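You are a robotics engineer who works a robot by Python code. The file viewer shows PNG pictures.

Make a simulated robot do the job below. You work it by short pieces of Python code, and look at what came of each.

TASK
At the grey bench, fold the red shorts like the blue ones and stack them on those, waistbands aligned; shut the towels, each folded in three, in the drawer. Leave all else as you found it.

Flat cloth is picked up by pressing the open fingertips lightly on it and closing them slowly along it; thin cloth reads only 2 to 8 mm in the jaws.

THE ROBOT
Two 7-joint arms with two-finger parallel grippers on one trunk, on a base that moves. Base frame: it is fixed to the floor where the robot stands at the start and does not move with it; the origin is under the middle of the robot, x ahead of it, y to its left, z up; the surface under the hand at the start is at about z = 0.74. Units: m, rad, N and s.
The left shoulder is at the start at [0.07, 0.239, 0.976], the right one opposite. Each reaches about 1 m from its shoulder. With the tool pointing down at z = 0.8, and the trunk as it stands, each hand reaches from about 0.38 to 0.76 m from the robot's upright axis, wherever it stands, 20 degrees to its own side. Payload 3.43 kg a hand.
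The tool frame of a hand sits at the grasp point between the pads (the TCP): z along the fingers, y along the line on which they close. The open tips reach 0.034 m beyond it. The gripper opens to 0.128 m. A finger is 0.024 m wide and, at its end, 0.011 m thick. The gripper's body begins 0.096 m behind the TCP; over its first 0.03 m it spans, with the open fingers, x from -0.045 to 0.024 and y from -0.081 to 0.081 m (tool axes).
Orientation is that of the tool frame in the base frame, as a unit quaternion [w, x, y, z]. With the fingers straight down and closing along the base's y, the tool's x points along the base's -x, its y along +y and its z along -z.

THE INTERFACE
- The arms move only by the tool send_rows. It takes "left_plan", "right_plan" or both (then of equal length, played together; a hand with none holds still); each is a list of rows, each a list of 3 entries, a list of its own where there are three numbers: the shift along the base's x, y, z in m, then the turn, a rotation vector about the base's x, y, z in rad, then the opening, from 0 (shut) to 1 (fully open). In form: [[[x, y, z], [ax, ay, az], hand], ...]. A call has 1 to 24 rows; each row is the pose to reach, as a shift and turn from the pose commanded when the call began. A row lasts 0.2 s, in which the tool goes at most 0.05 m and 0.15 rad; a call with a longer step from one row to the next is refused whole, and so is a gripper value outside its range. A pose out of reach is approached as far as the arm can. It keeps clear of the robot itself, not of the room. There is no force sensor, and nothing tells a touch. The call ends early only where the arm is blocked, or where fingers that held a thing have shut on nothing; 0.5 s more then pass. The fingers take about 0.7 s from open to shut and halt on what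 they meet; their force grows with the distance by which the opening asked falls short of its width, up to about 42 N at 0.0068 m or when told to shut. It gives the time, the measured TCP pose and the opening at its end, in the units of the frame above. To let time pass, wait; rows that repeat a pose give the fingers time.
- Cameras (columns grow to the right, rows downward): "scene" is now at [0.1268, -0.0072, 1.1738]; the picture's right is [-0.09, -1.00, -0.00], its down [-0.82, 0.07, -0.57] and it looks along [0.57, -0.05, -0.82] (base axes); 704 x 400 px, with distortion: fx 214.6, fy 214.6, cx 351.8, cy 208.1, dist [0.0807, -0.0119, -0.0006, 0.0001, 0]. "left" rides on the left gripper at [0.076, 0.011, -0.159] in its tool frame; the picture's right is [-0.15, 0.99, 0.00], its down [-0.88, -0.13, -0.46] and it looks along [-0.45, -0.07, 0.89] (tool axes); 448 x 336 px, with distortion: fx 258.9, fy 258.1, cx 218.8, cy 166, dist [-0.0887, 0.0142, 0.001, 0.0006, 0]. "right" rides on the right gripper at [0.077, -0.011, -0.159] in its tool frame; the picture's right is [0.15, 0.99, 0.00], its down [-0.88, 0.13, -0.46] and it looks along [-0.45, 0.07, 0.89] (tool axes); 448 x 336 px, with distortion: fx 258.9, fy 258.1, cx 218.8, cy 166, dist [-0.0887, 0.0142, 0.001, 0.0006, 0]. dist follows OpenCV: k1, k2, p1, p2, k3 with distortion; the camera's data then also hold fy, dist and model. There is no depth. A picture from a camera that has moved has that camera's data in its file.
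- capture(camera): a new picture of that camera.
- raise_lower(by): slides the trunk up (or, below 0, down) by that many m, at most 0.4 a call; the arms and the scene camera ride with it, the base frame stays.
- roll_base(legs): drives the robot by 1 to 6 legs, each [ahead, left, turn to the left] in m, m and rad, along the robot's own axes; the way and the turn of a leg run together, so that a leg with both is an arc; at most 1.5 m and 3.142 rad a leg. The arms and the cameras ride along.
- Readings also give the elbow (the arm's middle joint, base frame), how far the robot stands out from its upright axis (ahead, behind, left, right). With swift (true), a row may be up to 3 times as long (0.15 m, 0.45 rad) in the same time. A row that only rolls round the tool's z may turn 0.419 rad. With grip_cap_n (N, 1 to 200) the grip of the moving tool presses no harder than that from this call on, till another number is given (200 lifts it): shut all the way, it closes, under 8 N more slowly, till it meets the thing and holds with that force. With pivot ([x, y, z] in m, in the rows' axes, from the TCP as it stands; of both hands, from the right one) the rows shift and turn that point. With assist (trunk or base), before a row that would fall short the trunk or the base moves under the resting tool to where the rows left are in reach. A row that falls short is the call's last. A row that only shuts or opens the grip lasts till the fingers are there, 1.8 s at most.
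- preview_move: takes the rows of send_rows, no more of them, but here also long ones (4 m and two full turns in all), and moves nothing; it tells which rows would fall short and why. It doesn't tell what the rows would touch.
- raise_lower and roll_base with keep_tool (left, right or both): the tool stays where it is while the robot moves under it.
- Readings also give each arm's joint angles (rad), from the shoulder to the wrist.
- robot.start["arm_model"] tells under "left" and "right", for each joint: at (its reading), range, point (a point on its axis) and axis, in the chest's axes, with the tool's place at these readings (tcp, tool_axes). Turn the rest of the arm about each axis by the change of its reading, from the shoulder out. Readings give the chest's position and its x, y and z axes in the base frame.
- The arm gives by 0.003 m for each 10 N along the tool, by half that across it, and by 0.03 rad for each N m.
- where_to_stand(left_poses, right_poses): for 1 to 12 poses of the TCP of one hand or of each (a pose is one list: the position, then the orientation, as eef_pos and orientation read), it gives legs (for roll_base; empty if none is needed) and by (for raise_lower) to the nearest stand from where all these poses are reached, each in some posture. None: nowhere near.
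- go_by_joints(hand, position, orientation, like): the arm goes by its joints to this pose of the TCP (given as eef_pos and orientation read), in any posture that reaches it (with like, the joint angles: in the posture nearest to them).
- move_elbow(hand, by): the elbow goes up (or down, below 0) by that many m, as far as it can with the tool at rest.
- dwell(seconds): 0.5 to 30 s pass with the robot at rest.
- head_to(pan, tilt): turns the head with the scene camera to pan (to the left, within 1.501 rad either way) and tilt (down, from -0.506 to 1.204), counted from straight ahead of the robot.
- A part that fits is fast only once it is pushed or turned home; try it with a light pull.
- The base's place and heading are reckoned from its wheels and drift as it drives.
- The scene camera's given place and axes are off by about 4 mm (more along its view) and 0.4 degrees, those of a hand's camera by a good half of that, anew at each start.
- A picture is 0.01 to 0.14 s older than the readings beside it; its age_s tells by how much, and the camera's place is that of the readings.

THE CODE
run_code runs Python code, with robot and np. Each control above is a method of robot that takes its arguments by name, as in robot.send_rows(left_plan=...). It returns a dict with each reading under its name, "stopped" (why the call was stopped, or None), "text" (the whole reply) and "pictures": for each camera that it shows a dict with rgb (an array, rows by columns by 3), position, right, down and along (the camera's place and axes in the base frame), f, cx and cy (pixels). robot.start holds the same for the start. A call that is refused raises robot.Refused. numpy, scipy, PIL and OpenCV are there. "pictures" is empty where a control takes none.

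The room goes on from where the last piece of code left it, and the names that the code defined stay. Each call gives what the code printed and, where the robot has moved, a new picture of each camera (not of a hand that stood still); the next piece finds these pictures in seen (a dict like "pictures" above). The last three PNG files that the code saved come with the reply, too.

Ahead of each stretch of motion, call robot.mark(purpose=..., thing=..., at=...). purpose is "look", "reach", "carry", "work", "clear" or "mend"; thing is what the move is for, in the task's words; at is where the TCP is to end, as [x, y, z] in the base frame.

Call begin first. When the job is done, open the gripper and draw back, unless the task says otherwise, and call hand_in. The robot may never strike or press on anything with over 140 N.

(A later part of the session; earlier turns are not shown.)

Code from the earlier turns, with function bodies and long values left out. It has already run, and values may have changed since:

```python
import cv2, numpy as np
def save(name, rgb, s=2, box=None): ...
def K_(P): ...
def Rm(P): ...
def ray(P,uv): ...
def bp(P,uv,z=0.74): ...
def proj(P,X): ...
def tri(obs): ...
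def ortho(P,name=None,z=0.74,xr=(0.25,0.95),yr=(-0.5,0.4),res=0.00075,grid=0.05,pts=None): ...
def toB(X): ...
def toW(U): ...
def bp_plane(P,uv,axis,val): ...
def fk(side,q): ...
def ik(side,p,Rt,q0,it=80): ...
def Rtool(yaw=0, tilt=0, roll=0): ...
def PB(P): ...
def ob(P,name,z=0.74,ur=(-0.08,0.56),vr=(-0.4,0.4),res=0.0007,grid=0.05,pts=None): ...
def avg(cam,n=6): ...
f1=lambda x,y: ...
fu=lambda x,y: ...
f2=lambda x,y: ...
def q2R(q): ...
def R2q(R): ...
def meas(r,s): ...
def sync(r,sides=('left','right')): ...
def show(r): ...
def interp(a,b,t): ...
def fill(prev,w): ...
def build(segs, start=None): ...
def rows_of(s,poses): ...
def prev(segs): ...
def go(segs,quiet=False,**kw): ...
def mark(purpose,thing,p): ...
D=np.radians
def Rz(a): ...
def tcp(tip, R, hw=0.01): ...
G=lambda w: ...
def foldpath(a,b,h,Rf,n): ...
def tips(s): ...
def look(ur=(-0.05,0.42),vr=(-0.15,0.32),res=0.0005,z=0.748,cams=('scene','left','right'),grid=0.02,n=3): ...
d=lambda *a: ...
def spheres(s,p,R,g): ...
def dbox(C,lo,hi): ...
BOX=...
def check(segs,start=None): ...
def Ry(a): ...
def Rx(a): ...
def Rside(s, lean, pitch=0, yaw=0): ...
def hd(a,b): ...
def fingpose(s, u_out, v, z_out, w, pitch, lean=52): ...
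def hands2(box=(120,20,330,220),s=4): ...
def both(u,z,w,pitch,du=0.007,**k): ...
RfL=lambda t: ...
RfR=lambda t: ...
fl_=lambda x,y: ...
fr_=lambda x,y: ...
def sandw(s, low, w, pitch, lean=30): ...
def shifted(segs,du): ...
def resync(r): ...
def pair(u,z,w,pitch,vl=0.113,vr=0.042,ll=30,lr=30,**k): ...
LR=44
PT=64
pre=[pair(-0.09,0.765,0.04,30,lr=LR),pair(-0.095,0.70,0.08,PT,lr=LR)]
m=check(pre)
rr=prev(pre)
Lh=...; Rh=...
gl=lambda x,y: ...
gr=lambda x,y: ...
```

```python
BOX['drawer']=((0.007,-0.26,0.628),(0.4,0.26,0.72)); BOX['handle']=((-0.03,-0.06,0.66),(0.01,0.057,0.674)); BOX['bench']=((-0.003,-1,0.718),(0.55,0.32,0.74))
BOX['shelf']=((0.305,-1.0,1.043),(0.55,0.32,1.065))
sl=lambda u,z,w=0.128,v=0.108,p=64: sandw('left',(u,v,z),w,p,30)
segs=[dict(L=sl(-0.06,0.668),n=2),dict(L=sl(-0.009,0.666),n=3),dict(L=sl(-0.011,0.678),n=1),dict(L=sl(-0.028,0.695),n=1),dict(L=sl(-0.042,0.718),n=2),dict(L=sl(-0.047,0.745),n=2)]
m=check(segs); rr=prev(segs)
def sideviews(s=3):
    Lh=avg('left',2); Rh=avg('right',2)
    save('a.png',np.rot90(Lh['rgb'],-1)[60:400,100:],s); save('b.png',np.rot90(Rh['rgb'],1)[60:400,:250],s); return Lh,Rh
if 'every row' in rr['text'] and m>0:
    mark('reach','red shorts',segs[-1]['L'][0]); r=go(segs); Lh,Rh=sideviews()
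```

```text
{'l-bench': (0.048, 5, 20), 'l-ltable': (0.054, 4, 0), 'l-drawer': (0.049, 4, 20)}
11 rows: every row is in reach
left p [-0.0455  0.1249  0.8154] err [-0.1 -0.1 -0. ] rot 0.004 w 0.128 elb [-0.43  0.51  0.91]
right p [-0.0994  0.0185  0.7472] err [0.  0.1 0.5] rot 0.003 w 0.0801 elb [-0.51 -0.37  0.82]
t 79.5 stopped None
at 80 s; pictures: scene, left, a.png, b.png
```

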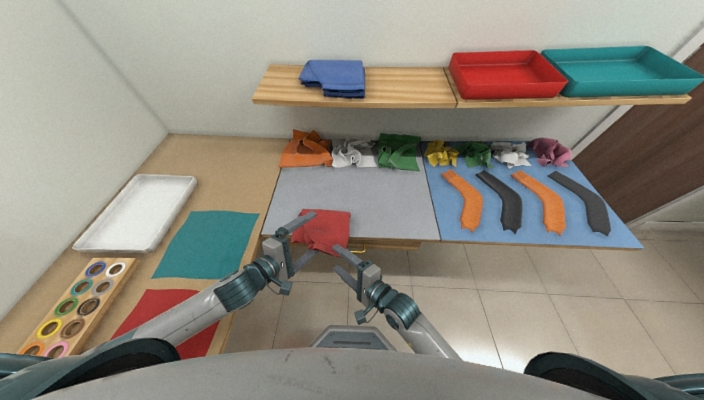

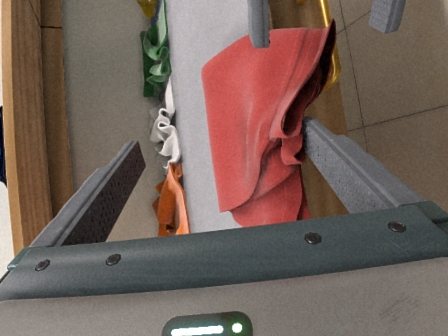

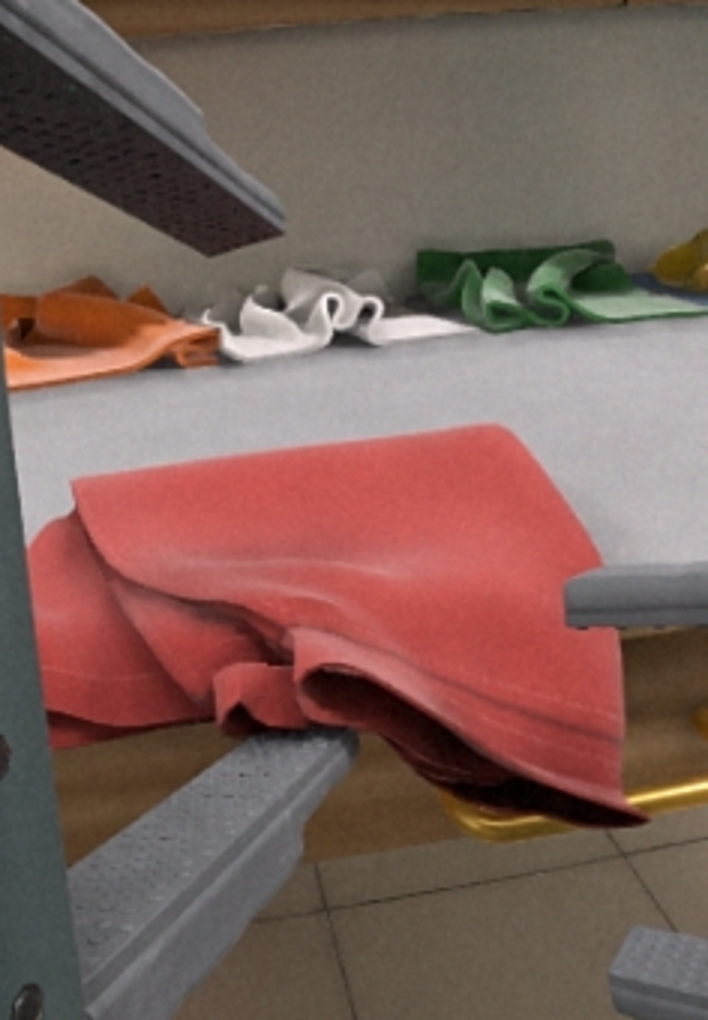

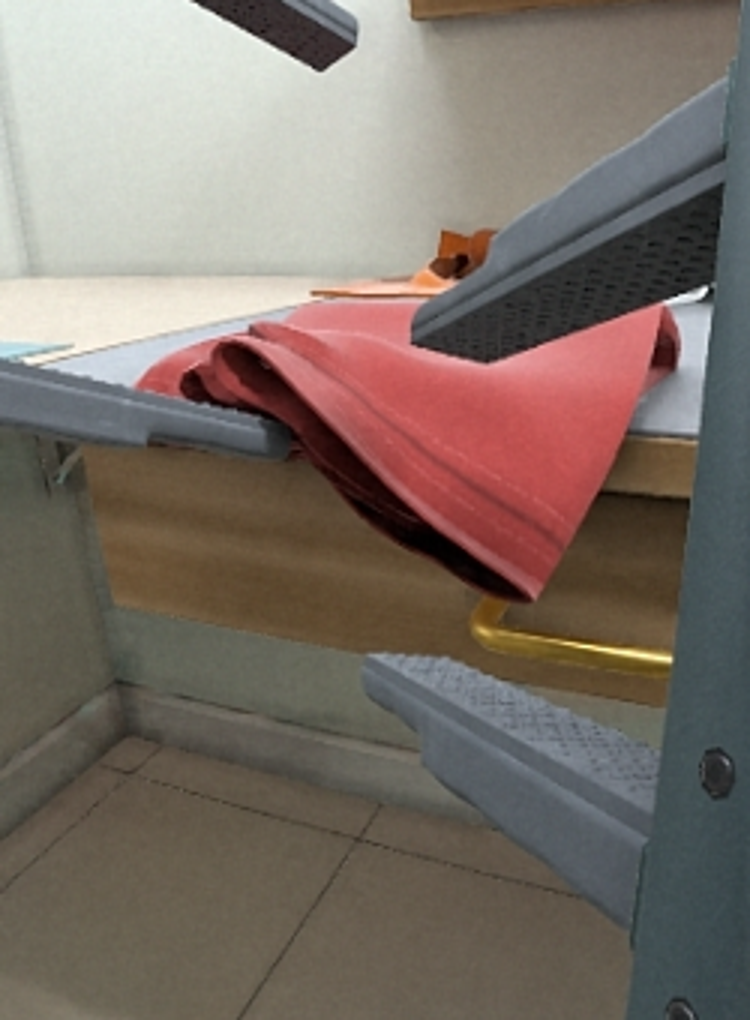

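```python
gl2=lambda x,y:gl(x+300,y+180); gr2=lambda x,y:gr(x,y+180)
for n,a,b in [('waist R',(648,820),(535,600)),('waist L top',(300,685),(212,352)),('inner L',(220,715),(182,385)),('mid low',(470,805),(400,545))]:
    X,e=tri([(Lh,gl2(*a)),(Rh,gr2(*b))]); print(n,toB(X),e)
```

```text
waist R [-0.0631  0.0159  0.7045] [array([-0.9, -0.2]), array([-0.7, -0.5])]
waist L top [-0.0664  0.1144  0.7727] [array([-0.7, -0.2]), array([-0.5, -0.3])]
inner L [-0.0591  0.1332  0.7609] [array([0.1, 0. ]), array([0.1, 0. ])]
mid low [-0.0509  0.0643  0.7102] [array([-1.3, -0.3]), array([-0.9, -0.7])]
at 80 s; pictures: none, as the robot has not moved
```

```python
sr=lambda u,z,w=0.09,v=0.05,p=64: sandw('right',(u,v,z),w,p,LR)
segs=[dict(R=sr(-0.07,0.684,0.11),n=1),dict(R=sr(-0.04,0.684,0.11),n=2),dict(R=sr(-0.04,0.71,0.10),n=1),dict(R=sr(-0.041,0.738,0.08),L=sl(-0.045,0.738,0.09),n=2),
      dict(R=sr(-0.016,0.735,0.07),L=sl(-0.013,0.735,0.07),n=3)]
m=check(segs); rr=prev(segs)
if 'every row' in rr['text'] and m>0:
    mark('reach','red shorts',segs[-1]['R'][0]); r=go(segs); Lh,Rh=sideviews()
```

```text
{'r-bench': (0.039, 8, 17), 'r-drawer': (0.053, 8, 17), 'r-handle': (0.039, 2, 17), 'l-bench': (0.043, 8, 20), 'l-drawer': (0.058, 8, 20)}
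9 rows: every row is in reach
left p [-0.0266  0.1248  0.7793] err [-2.5 -0.2 -0.1] rot 0.012 w 0.0704 elb [-0.43  0.5   0.9 ]
right p [-0.0238  0.0262  0.7776] err [-1.1 -0.1  0.4] rot 0.004 w 0.0704 elb [-0.47 -0.31  0.8 ]
t 82.6 stopped None
at 83 s; pictures: scene, right, left, a.png, b.png
```

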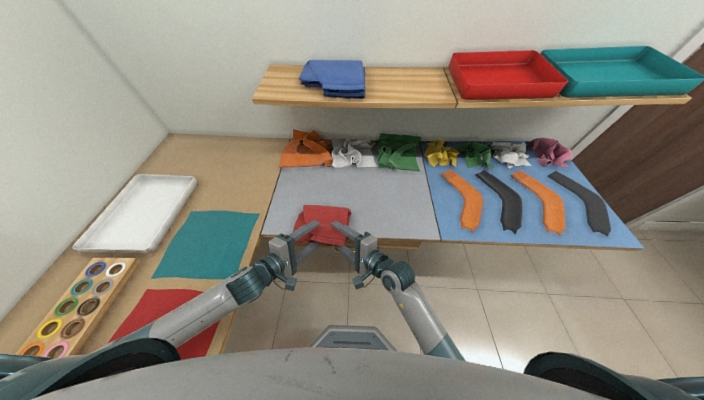

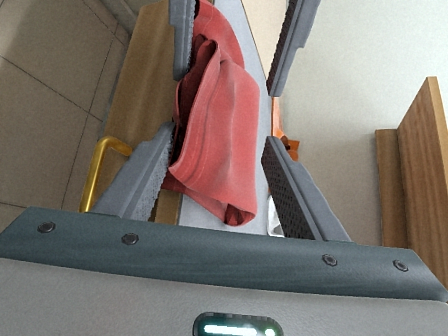

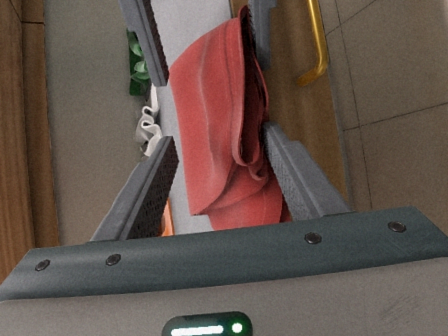

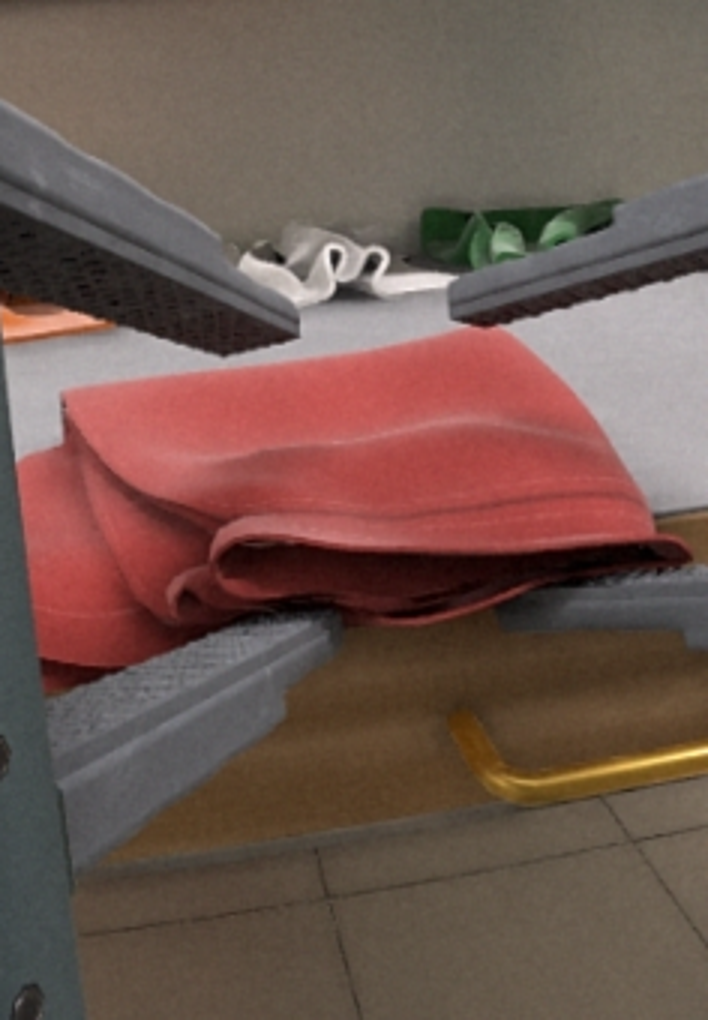

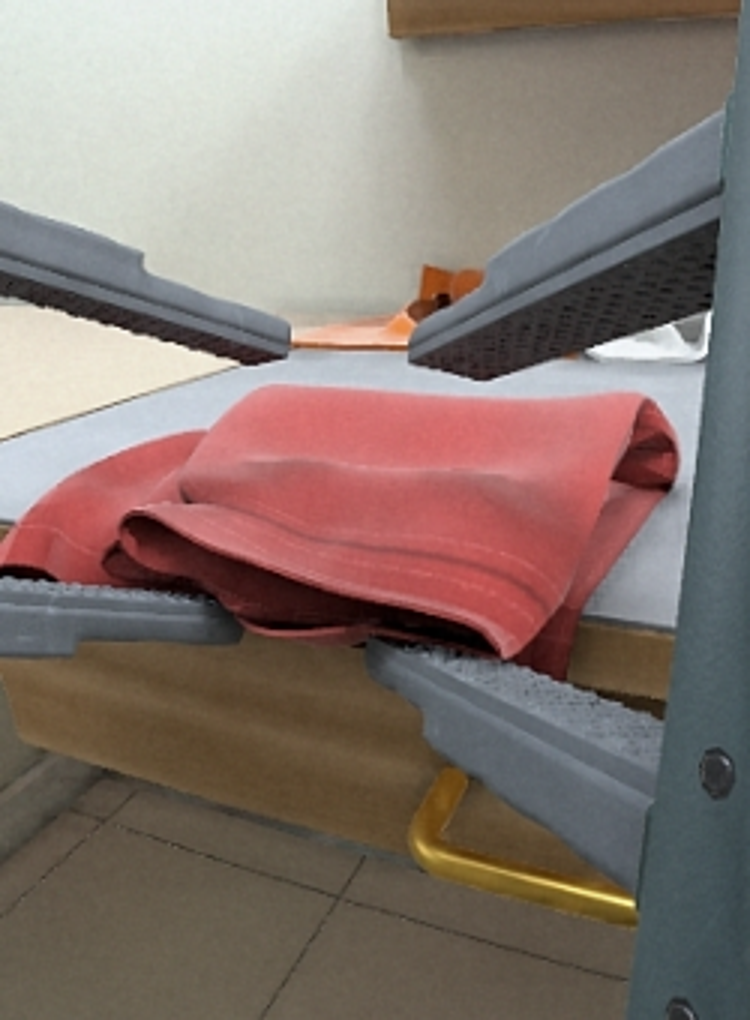

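```python
segs=[dict(R=sr(-0.018,0.748,0.05),L=sl(-0.017,0.748,0.05,v=0.106),n=2),dict(R=sr(-0.019,0.75,0.006),L=sl(-0.018,0.75,0.006,v=0.106),n=3),dict(L=(None,None,0),R=(None,None,0))]
m=check(segs)
mark('reach','red shorts',segs[1]['R'][0]); r=go(segs); Lh,Rh=sideviews()
ob(avg('scene',3),'c.png',z=0.752,ur=(-0.12,0.22),vr=(-0.1,0.28),res=0.0004,grid=0.02)
```

```text
{'r-bench': (0.041, 0, 17), 'r-drawer': (0.057, 0, 17), 'l-bench': (0.047, 0, 20)}
left p [-0.0433  0.123   0.7658] err [-0.2 -0.   0.2] rot 0.005 w 0.0068 elb [-0.45  0.49  0.9 ]
right p [-0.0399  0.026   0.7637] err [-0.2 -0.4  0.3] rot 0.003 w 0.0066 elb [-0.48 -0.31  0.8 ]
t 89.0 stopped None
at 91 s; pictures: scene, right, left, a.png, b.png, c.png
```

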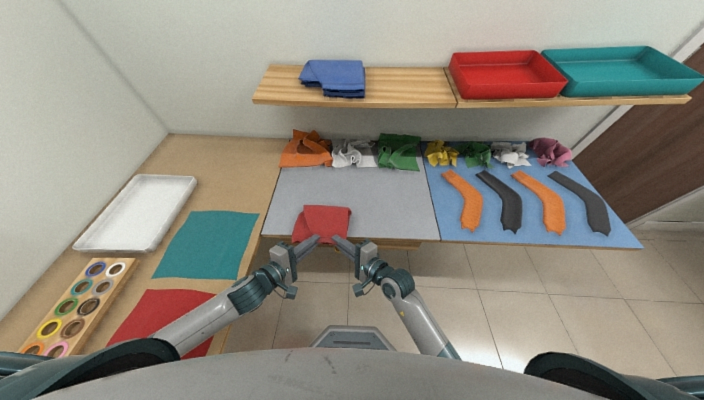

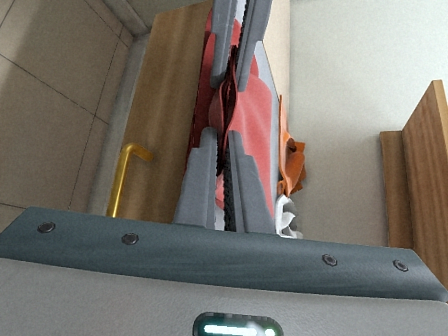

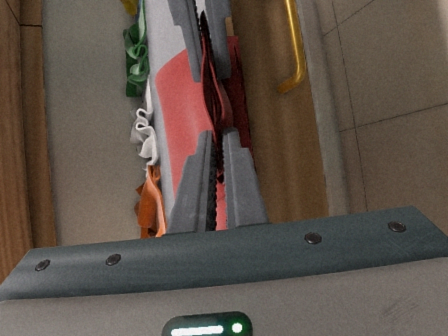

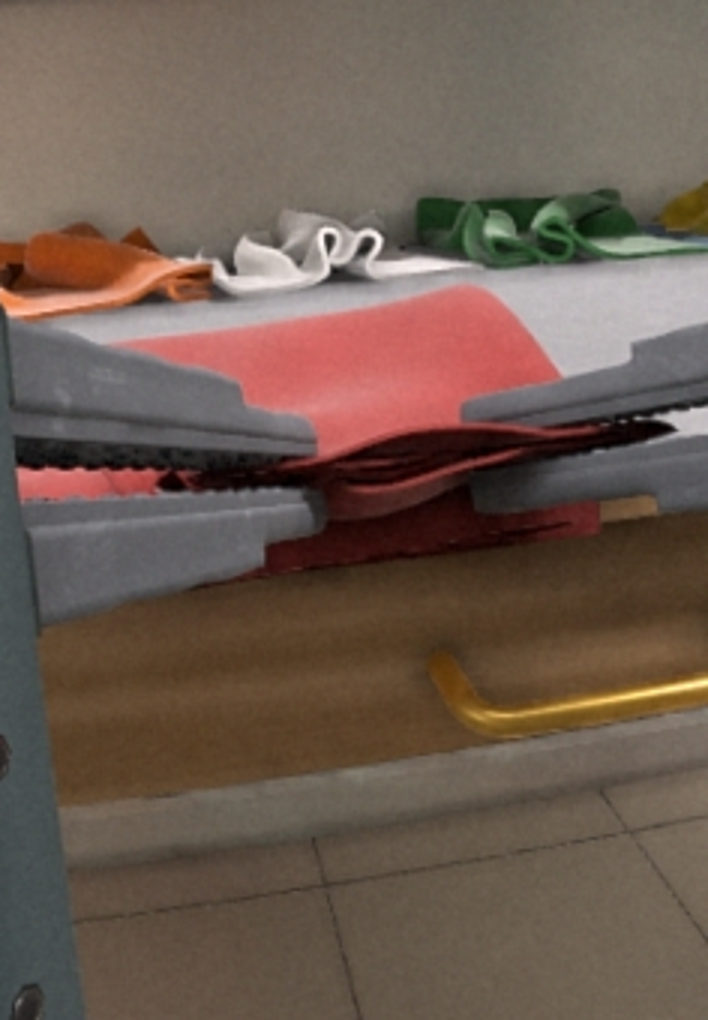

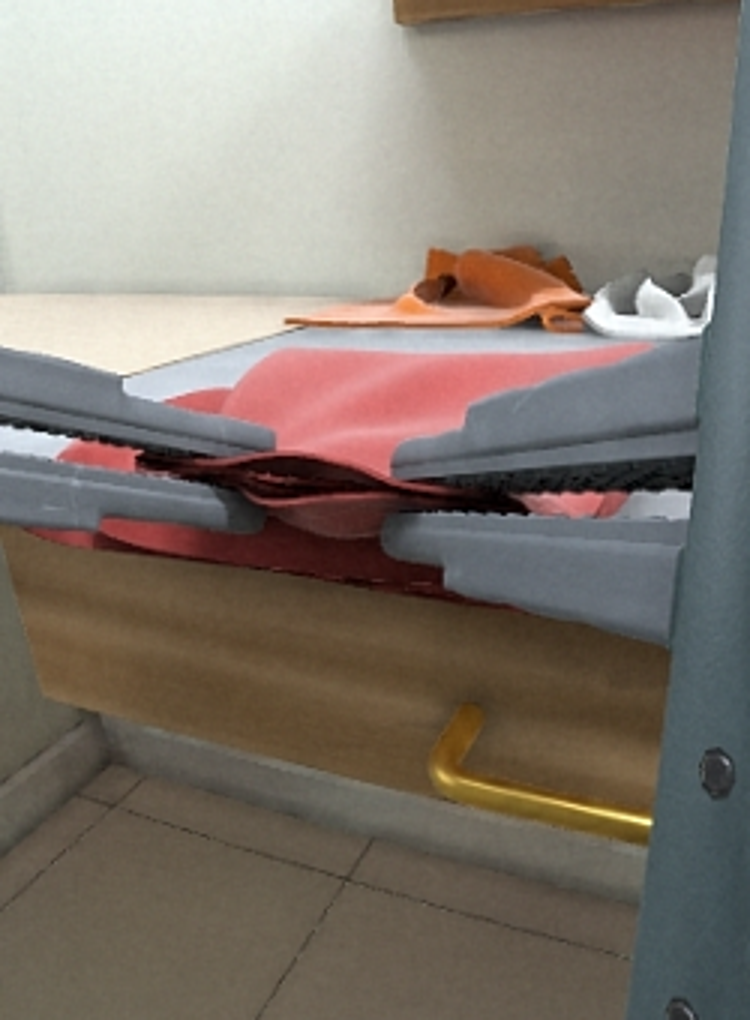

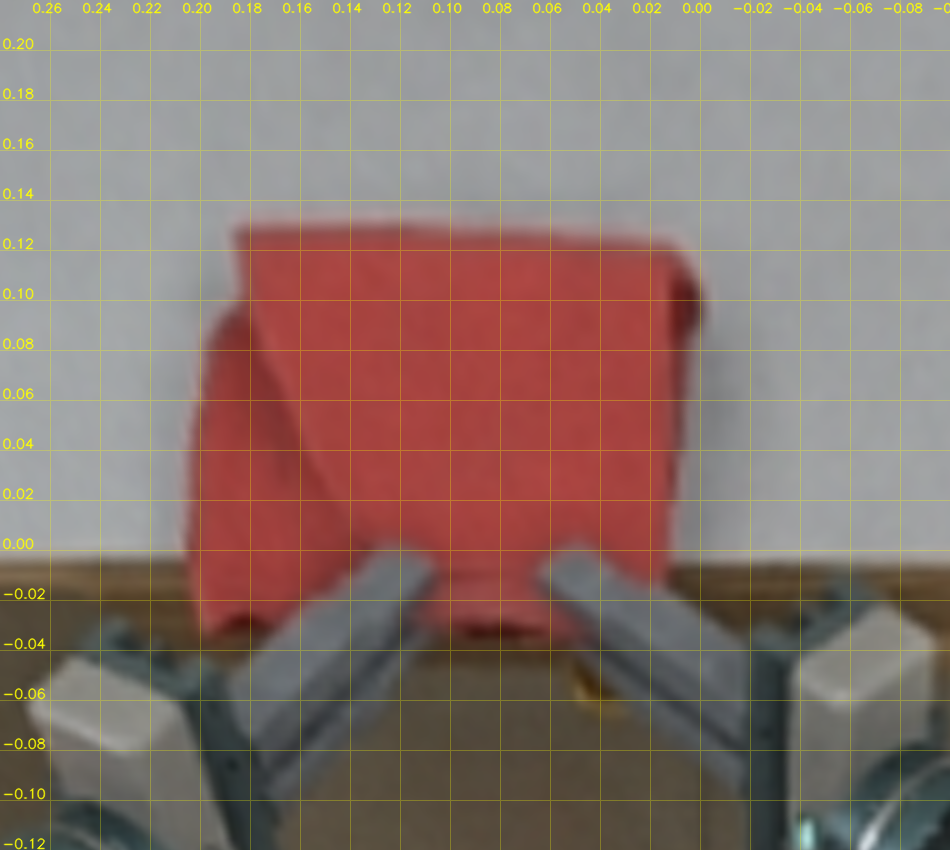

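```python
def hold(u,z,p=64,dv=0.0,**k): return dict(L=sandw('left',(u+0.001,0.106+dv,z),0.0,p,30),R=sandw('right',(u,0.05+dv,z),0.0,p,LR),**k)
segs=[hold(0.02,0.82,62,v=0.03),hold(0.10,0.94,58,v=0.04),hold(0.14,1.08,58,-0.01,v=0.04),hold(0.19,1.36,58,-0.035),hold(0.24,1.425,58,-0.04,v=0.03),hold(0.33,1.435,58,-0.04,v=0.02)]
lay=[hold(0.36,1.40,58,-0.04),hold(0.48,1.26,58,-0.04),hold(0.44,1.18,58,-0.04),hold(0.355,1.105,58,-0.04)]
m=check(segs+lay); rr=prev(segs+lay)
if 'every row' in rr['text'] and m>0:
    mark('carry','red shorts',segs[-1]['R'][0]); r=go(segs)
    Lh=avg('left',3); Rh=avg('right',3); Sh=avg('scene',3)
    save('a.png',np.rot90(Lh['rgb'],-1),2); save('b.png',np.rot90(Rh['rgb'],1),2); save('c.png',Sh['rgb'],5,(230,0,470,140))
```

```text
{'r-shelf': (0.04, 37, 17), 'r-bench': (0.047, 0, 17), 'l-shelf': (0.044, 37, 20), 'l-bench': (0.054, 0, 20)}
38 rows: every row is in reach
left p [0.3063 0.0832 1.4508] err [0.2 0.2 0.2] rot 0.003 w 0.0068 elb [-0.02  0.36  1.3 ]
right p [ 0.3095 -0.0134  1.4476] err [ 0.3  0.2 -0.4] rot 0.006 w 0.0066 elb [ 0.01 -0.27  1.25]
t 99.6 stopped None
at 101 s; pictures: scene, right, left, a.png, b.png, c.png
```

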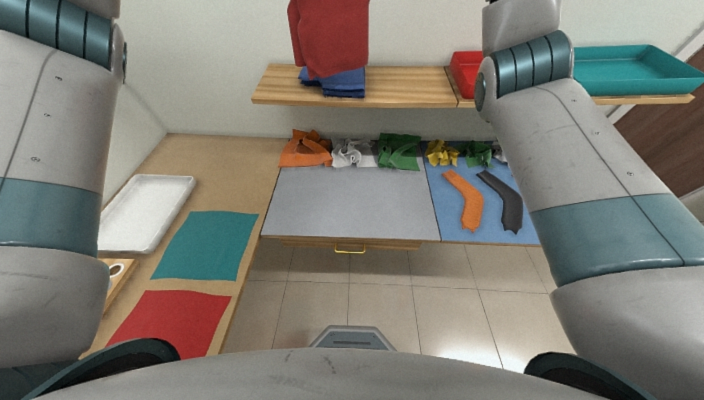

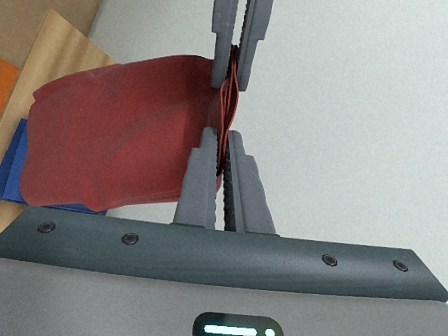

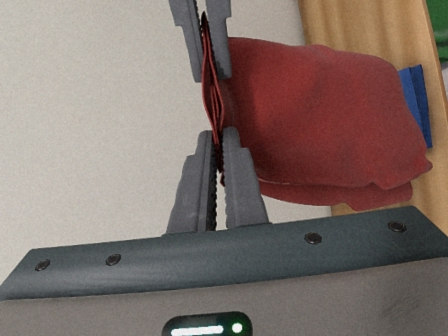

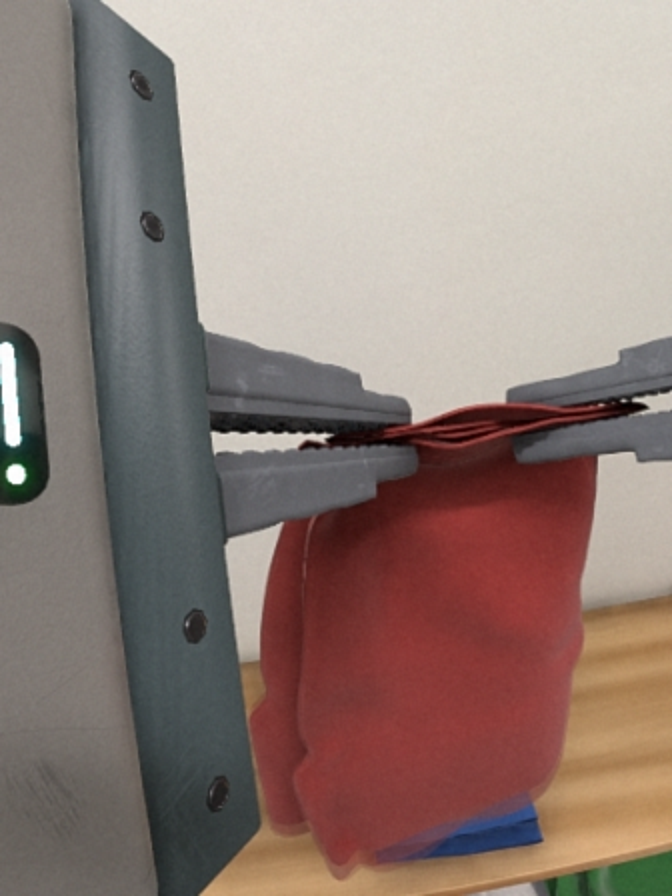

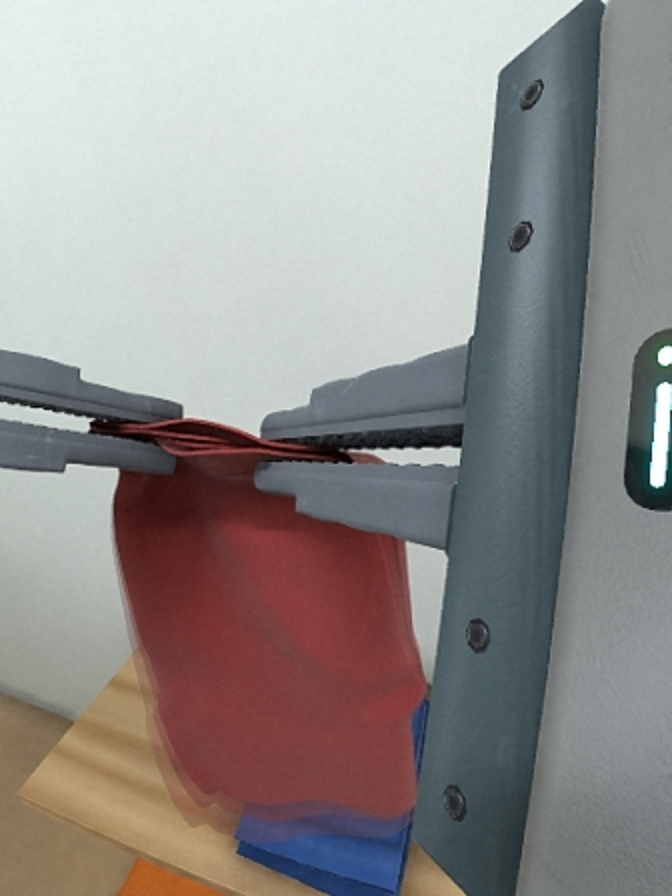

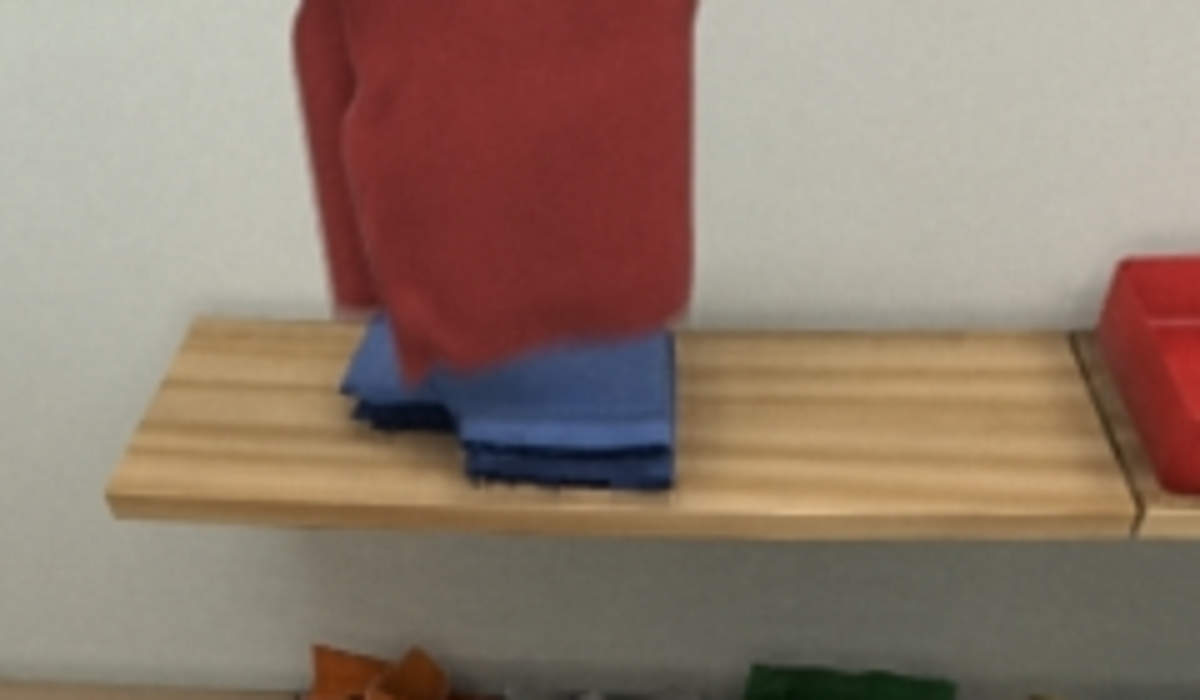

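```python
Lh=avg('left',2); Rh=avg('right',2); Sh=avg('scene',2)
save('a.png',np.rot90(Lh['rgb'],-1)[190:448,100:336],4); save('b.png',np.rot90(Rh['rgb'],1)[190:448,0:236],4); save('c.png',Sh['rgb'],8,(260,0,400,110))
```

```text
at 104 s; pictures: a.png, b.png, c.png
```

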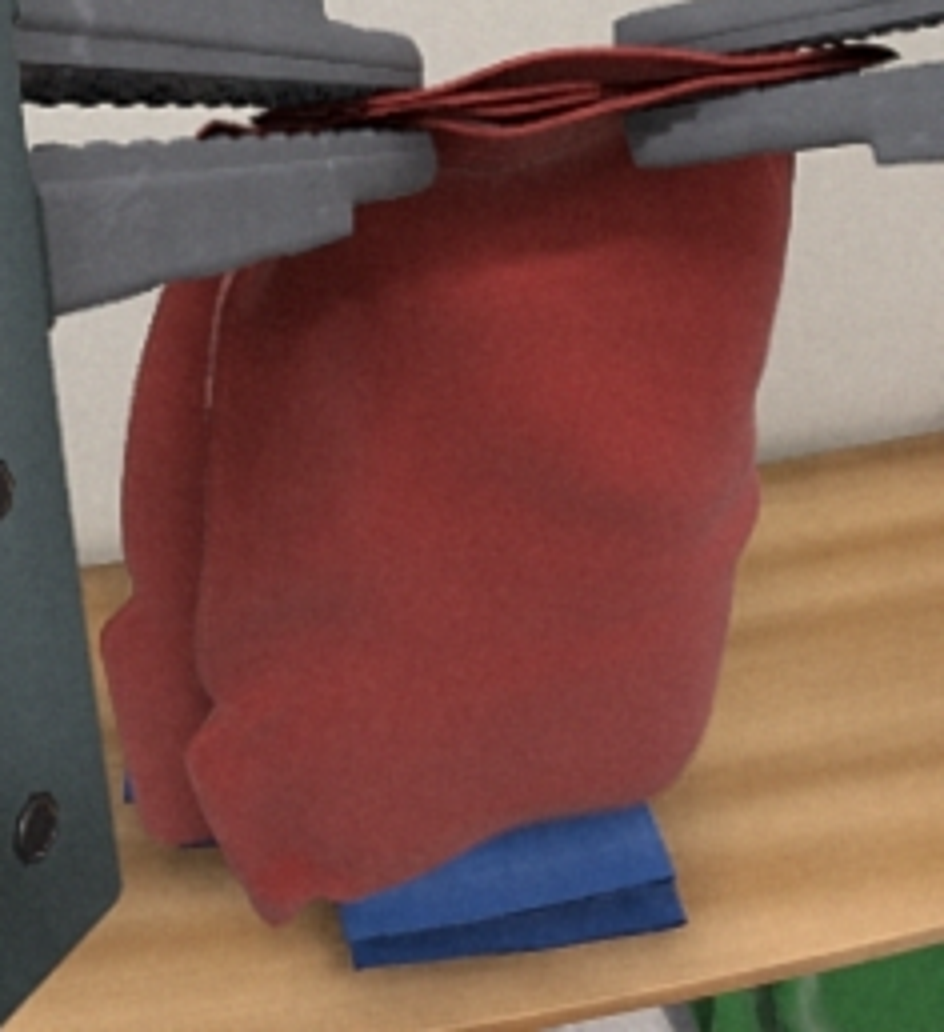

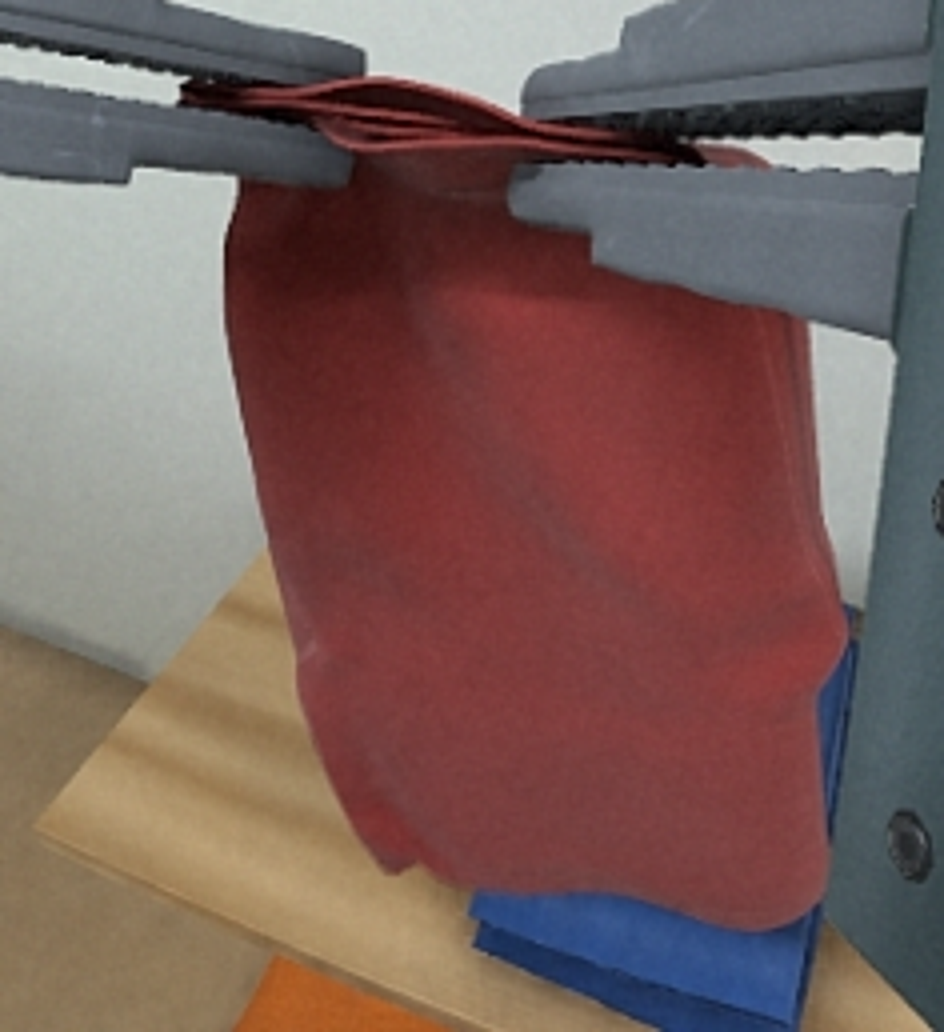

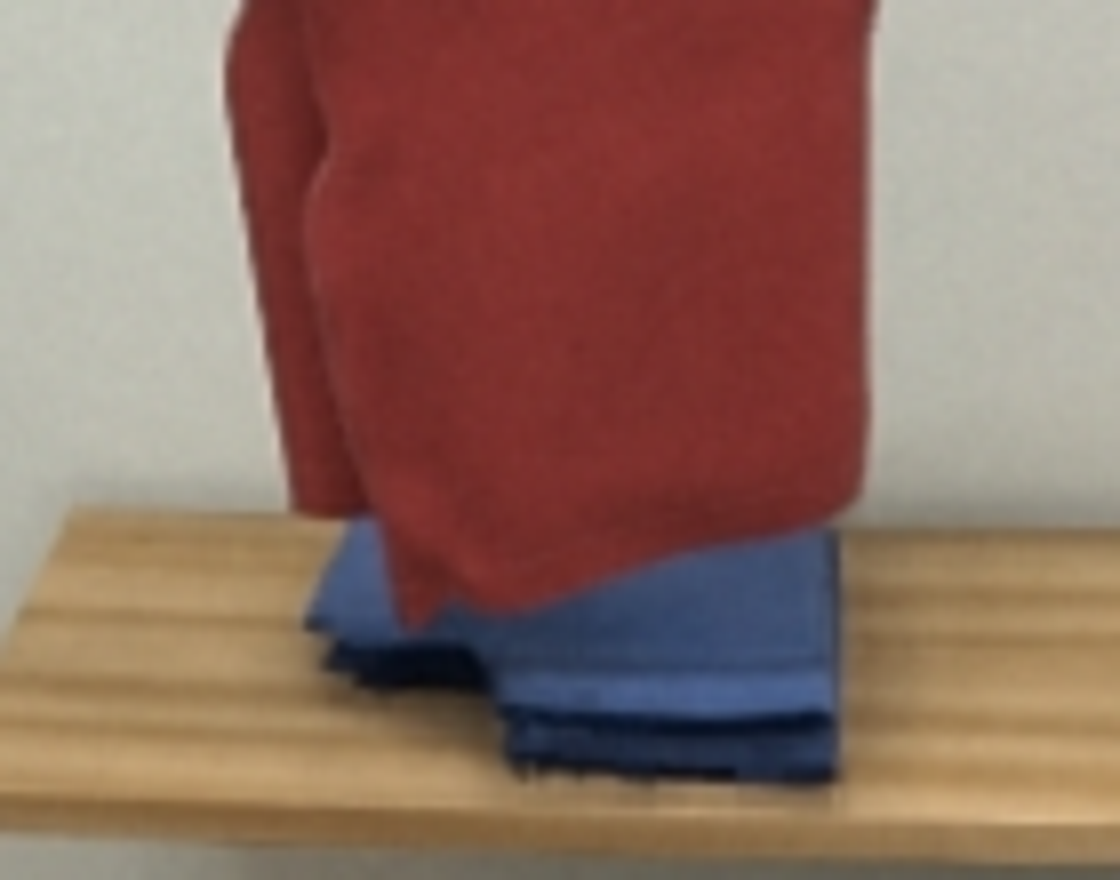

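```python
hl=lambda x,y:((y/4+190)-.5,335-((x/4+100)-.5)); hr=lambda x,y:(447-((y/4+190)-.5),x/4-.5); hs=lambda x,y:(260+x/8-.5,y/8-.5)
for n,obs in [('front hem L',[(Lh,hl(275,925)),(Rh,hr(392,872)),(Sh,hs(412,630))]),('back hem L',[(Lh,hl(160,842)),(Sh,hs(295,515))]),
  ('front R',[(Lh,hl(685,780)),(Rh,hr(820,905)),(Sh,hs(858,500))]),('front step',[(Lh,hl(190,755)),(Rh,hr(298,670)),(Sh,hs(308,205))]),('back step',[(Lh,hl(102,635)),(Sh,hs(226,65))]),
  ('crotch',[(Lh,hl(757,505)),(Rh,hr(845,645))]),
  ('blue L',[(Lh,hl(350,940)),(Rh,hr(468,912)),(Sh,hs(500,708))]),('blue R',[(Lh,hl(672,877)),(Sh,hs(835,712))]),('blue L hands',[(Lh,hl(350,940)),(Rh,hr(468,912))]),
  ('red waist R',[(Lh,hl(895,55)),(Rh,hr(705,160))]),('red waist L',[(Lh,hl(252,122)),(Rh,hr(180,95))])]:
    X,e=tri(obs); print(n,toB(X),e)
```

```text
front hem L [0.3285 0.1182 1.1127] [array([1.3, 1.7]), array([ 1.3, -1.3]), array([1.8, 0.3])]
back hem L [0.3501 0.1583 1.1403] [array([1.4, 3.6]), array([ 1.9, -0.1])]
front R [ 0.3434 -0.0413  1.1487] [array([-4.5, -1.3]), array([-1.8, -4.8]), array([0.8, 1. ])]
front step [0.3305 0.1323 1.2282] [array([0.6, 0.9]), array([ 1.4, -1.8]), array([1.7, 0.9])]
back step [0.3577 0.1571 1.2534] [array([0.8, 2.3]), array([ 1.2, -0. ])]
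crotch [ 0.3515 -0.0484  1.2778] [array([-1.8,  0.5]), array([-2. , -0.3])]
blue L [0.333  0.0913 1.085 ] [array([-0.4,  1.5]), array([-0.5, -1. ]), array([1.1, 0. ])]
blue R [ 0.3316 -0.0357  1.0874] [array([0.6, 1. ]), array([ 0.5, -0.2])]
blue L hands [0.3324 0.0892 1.0871] [array([-0.8,  0.1]), array([-0.7, -0.2])]
red waist R [ 0.3066 -0.0263  1.4492] [array([-0.7,  0.1]), array([-0.8, -0.1])]
red waist L [0.3156 0.0919 1.4468] [array([ 0.1, -0. ]), array([0.1, 0. ])]
at 104 s; pictures: none, as the robot has not moved
```

```python
def hold2(u,z,p=58,dv=-0.04,roll=0,**k):
    s=hold(u,z,p,dv,**k); c=d(u,0.078+dv,z); Q=Rx(D(roll))
    for key in 'LR':
        p_,R_,g_=s[key]; s[key]=(c+Q@(p_-c),Q@R_,g_)
    return s
segs=[hold2(0.345,1.405,58,-0.028,4,n=4),hold2(0.366,1.378,58,-0.028,4,n=3),hold2(0.405,1.348,58,-0.028,3,n=4),hold2(0.46,1.295,58,-0.032,1,n=5)]
m=check(segs); rr=prev(segs)
def shelfviews():
    Lh=avg('left',2); Rh=avg('right',2); Sh=avg('scene',2)
    save('a.png',np.rot90(Lh['rgb'],-1)[190:448,100:336],4); save('b.png',np.rot90(Rh['rgb'],1)[190:448,0:236],4); save('c.png',Sh['rgb'],8,(260,0,400,110)); return Lh,Rh,Sh
if 'every row' in rr['text'] and m>0:
    mark('carry','red shorts',segs[-1]['R'][0]); r=go(segs); Lh,Rh,Sh=shelfviews()
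```

```text
{}
16 rows: every row is in reach
left p [0.4364 0.0901 1.3119] err [ 0.4 -0.6  0.5] rot 0.003 w 0.0068 elb [-0.    0.32  1.24]
right p [ 0.4396 -0.0061  1.3073] err [ 0.3 -0.2  0.2] rot 0.002 w 0.0066 elb [ 0.01 -0.24  1.22]
t 109.6 stopped None
at 110 s; pictures: scene, right, left, a.png, b.png, c.png
```

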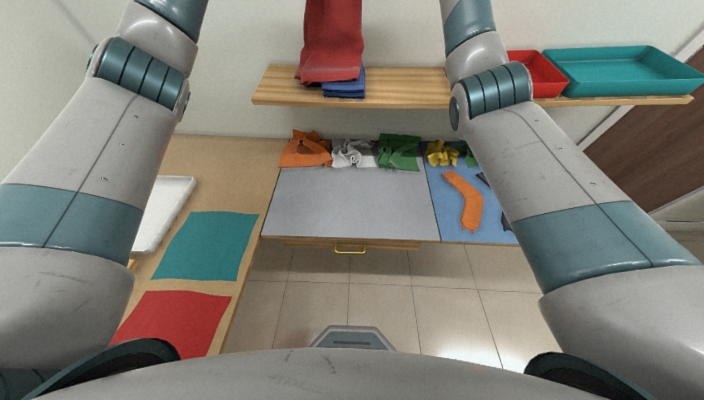

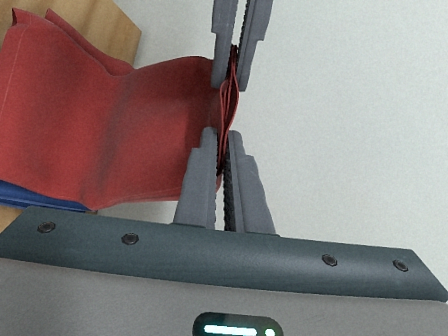

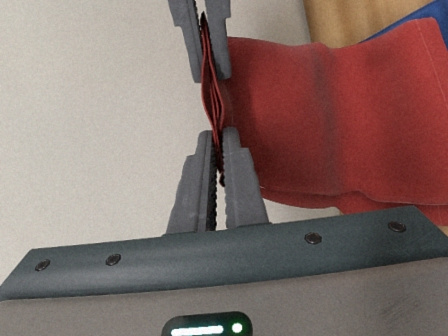

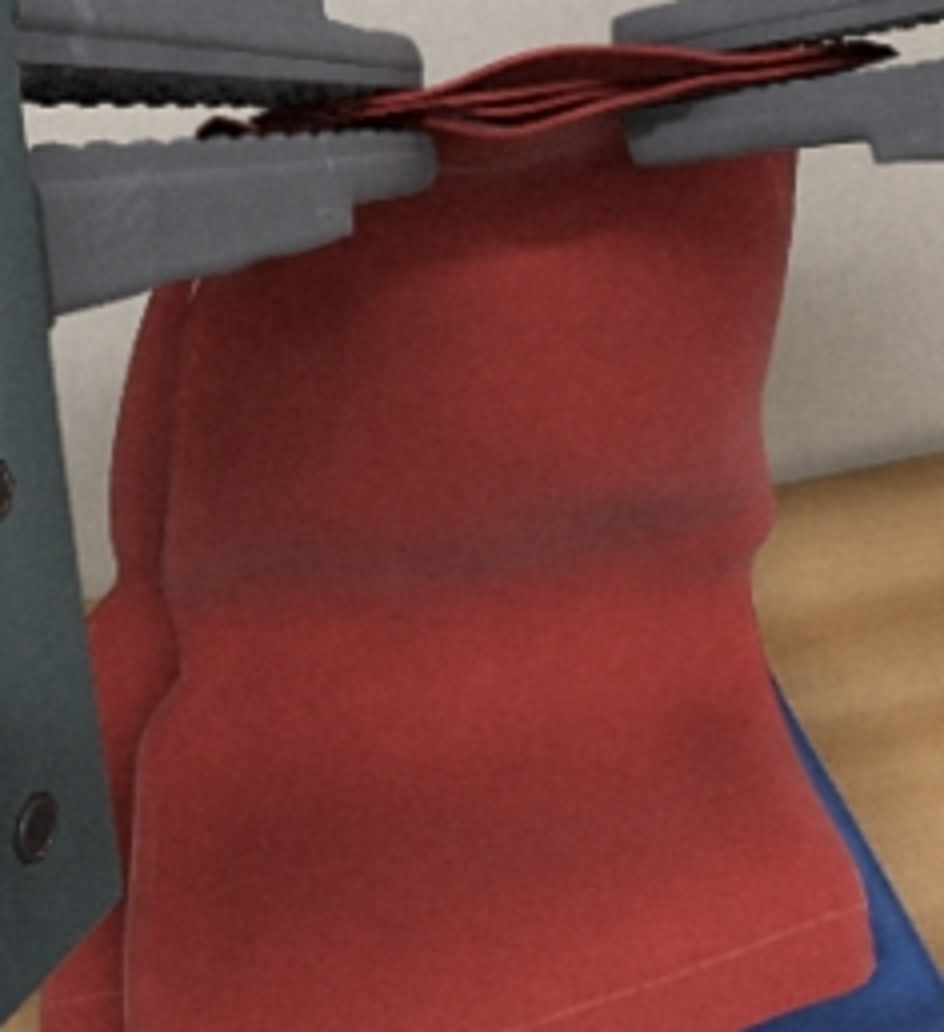

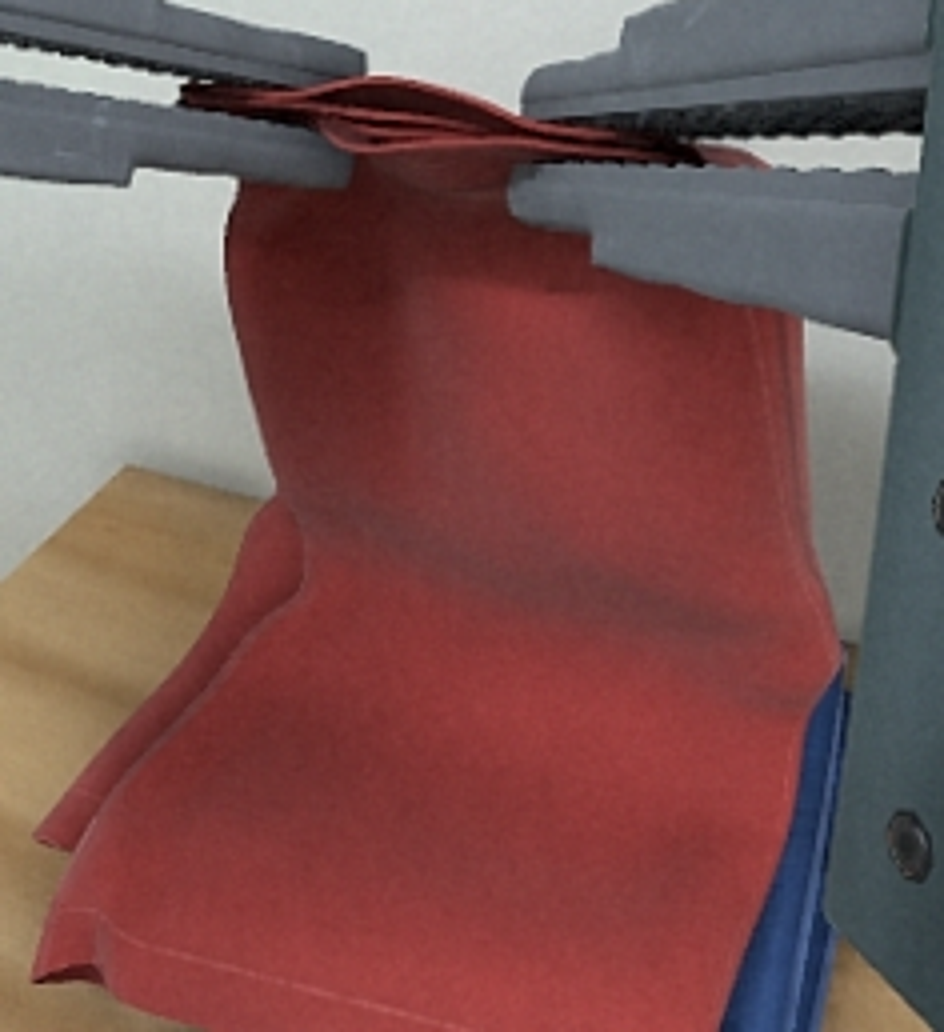

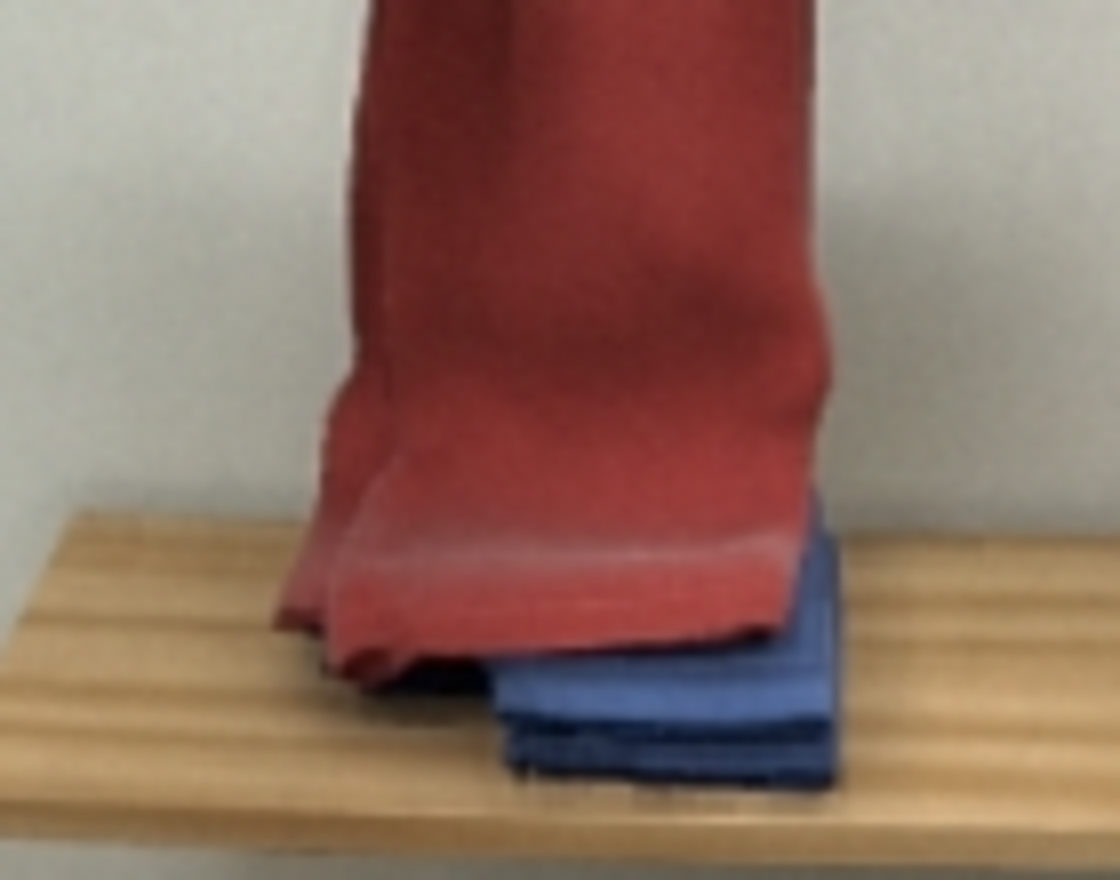

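```python
for n,obs in [('front hem L',[(Rh,hr(35,980)),(Sh,hs(335,672))]),('back hem L',[(Rh,hr(35,838)),(Sh,hs(276,622))]),('front R',[(Lh,hl(875,975)),(Sh,hs(783,628))]),('crotch',[(Lh,hl(772,520)),(Rh,hr(838,655)),(Sh,hs(830,380))])]:
    X,e=tri(obs); print(n,toB(X),e)
print(bp_plane(Rh,hr(130,467),1,0.315))
```

```text
front hem L [0.3556 0.159  1.0854] [array([ 2.1, -2.2]), array([1. , 0.8])]
back hem L [0.3851 0.1867 1.0892] [array([ 1.6, -1.6]), array([0.8, 0.7])]
front R [ 0.3682 -0.015   1.1021] [array([1.2, 1.7]), array([ 0.6, -0.3])]
crotch [ 0.4706 -0.0339  1.1439] [array([-2.6,  2. ]), array([-2.7, -3.9]), array([ 1.5, -0.2])]
[0.5514 0.315  1.0533]
at 110 s; pictures: none, as the robot has not moved
```

```python
segs=[hold2(0.482,1.278,58,-0.036,0,n=2),hold2(0.484,1.25,58,-0.04,0,n=2),hold2(0.465,1.215,58,-0.043,0,n=2),hold2(0.425,1.175,60,-0.045,0,n=3),hold2(0.385,1.14,60,-0.045,0,n=3),hold2(0.357,1.116,60,-0.045,0,n=3)]
m=check(segs); rr=prev(segs)
if 'every row' in rr['text'] and m>0:
    mark('work','red shorts',segs[-1]['R'][0]); r=go(segs)
    Lh=avg('left',2); Rh=avg('right',2); Sh=avg('scene',2)
    save('a.png',np.rot90(Lh['rgb'],-1)[100:340,100:336],4); save('b.png',np.rot90(Rh['rgb'],1)[100:340,0:236],4); save('c.png',Sh['rgb'],8,(260,0,400,110))
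```

```text
{'r-shelf': (0.045, 13, 3), 'l-shelf': (0.054, 14, 20)}
15 rows: every row is in reach
left p [0.3327 0.0777 1.1315] err [ 0.2 -0.3  0.8] rot 0.004 w 0.0068 elb [-0.06  0.4   1.07]
right p [ 0.3348 -0.0188  1.1282] err [-1.  -0.2 -0. ] rot 0.005 w 0.0066 elb [-0.05 -0.29  1.  ]
t 113.5 stopped None
at 113 s; pictures: scene, right, left, a.png, b.png, c.png
```

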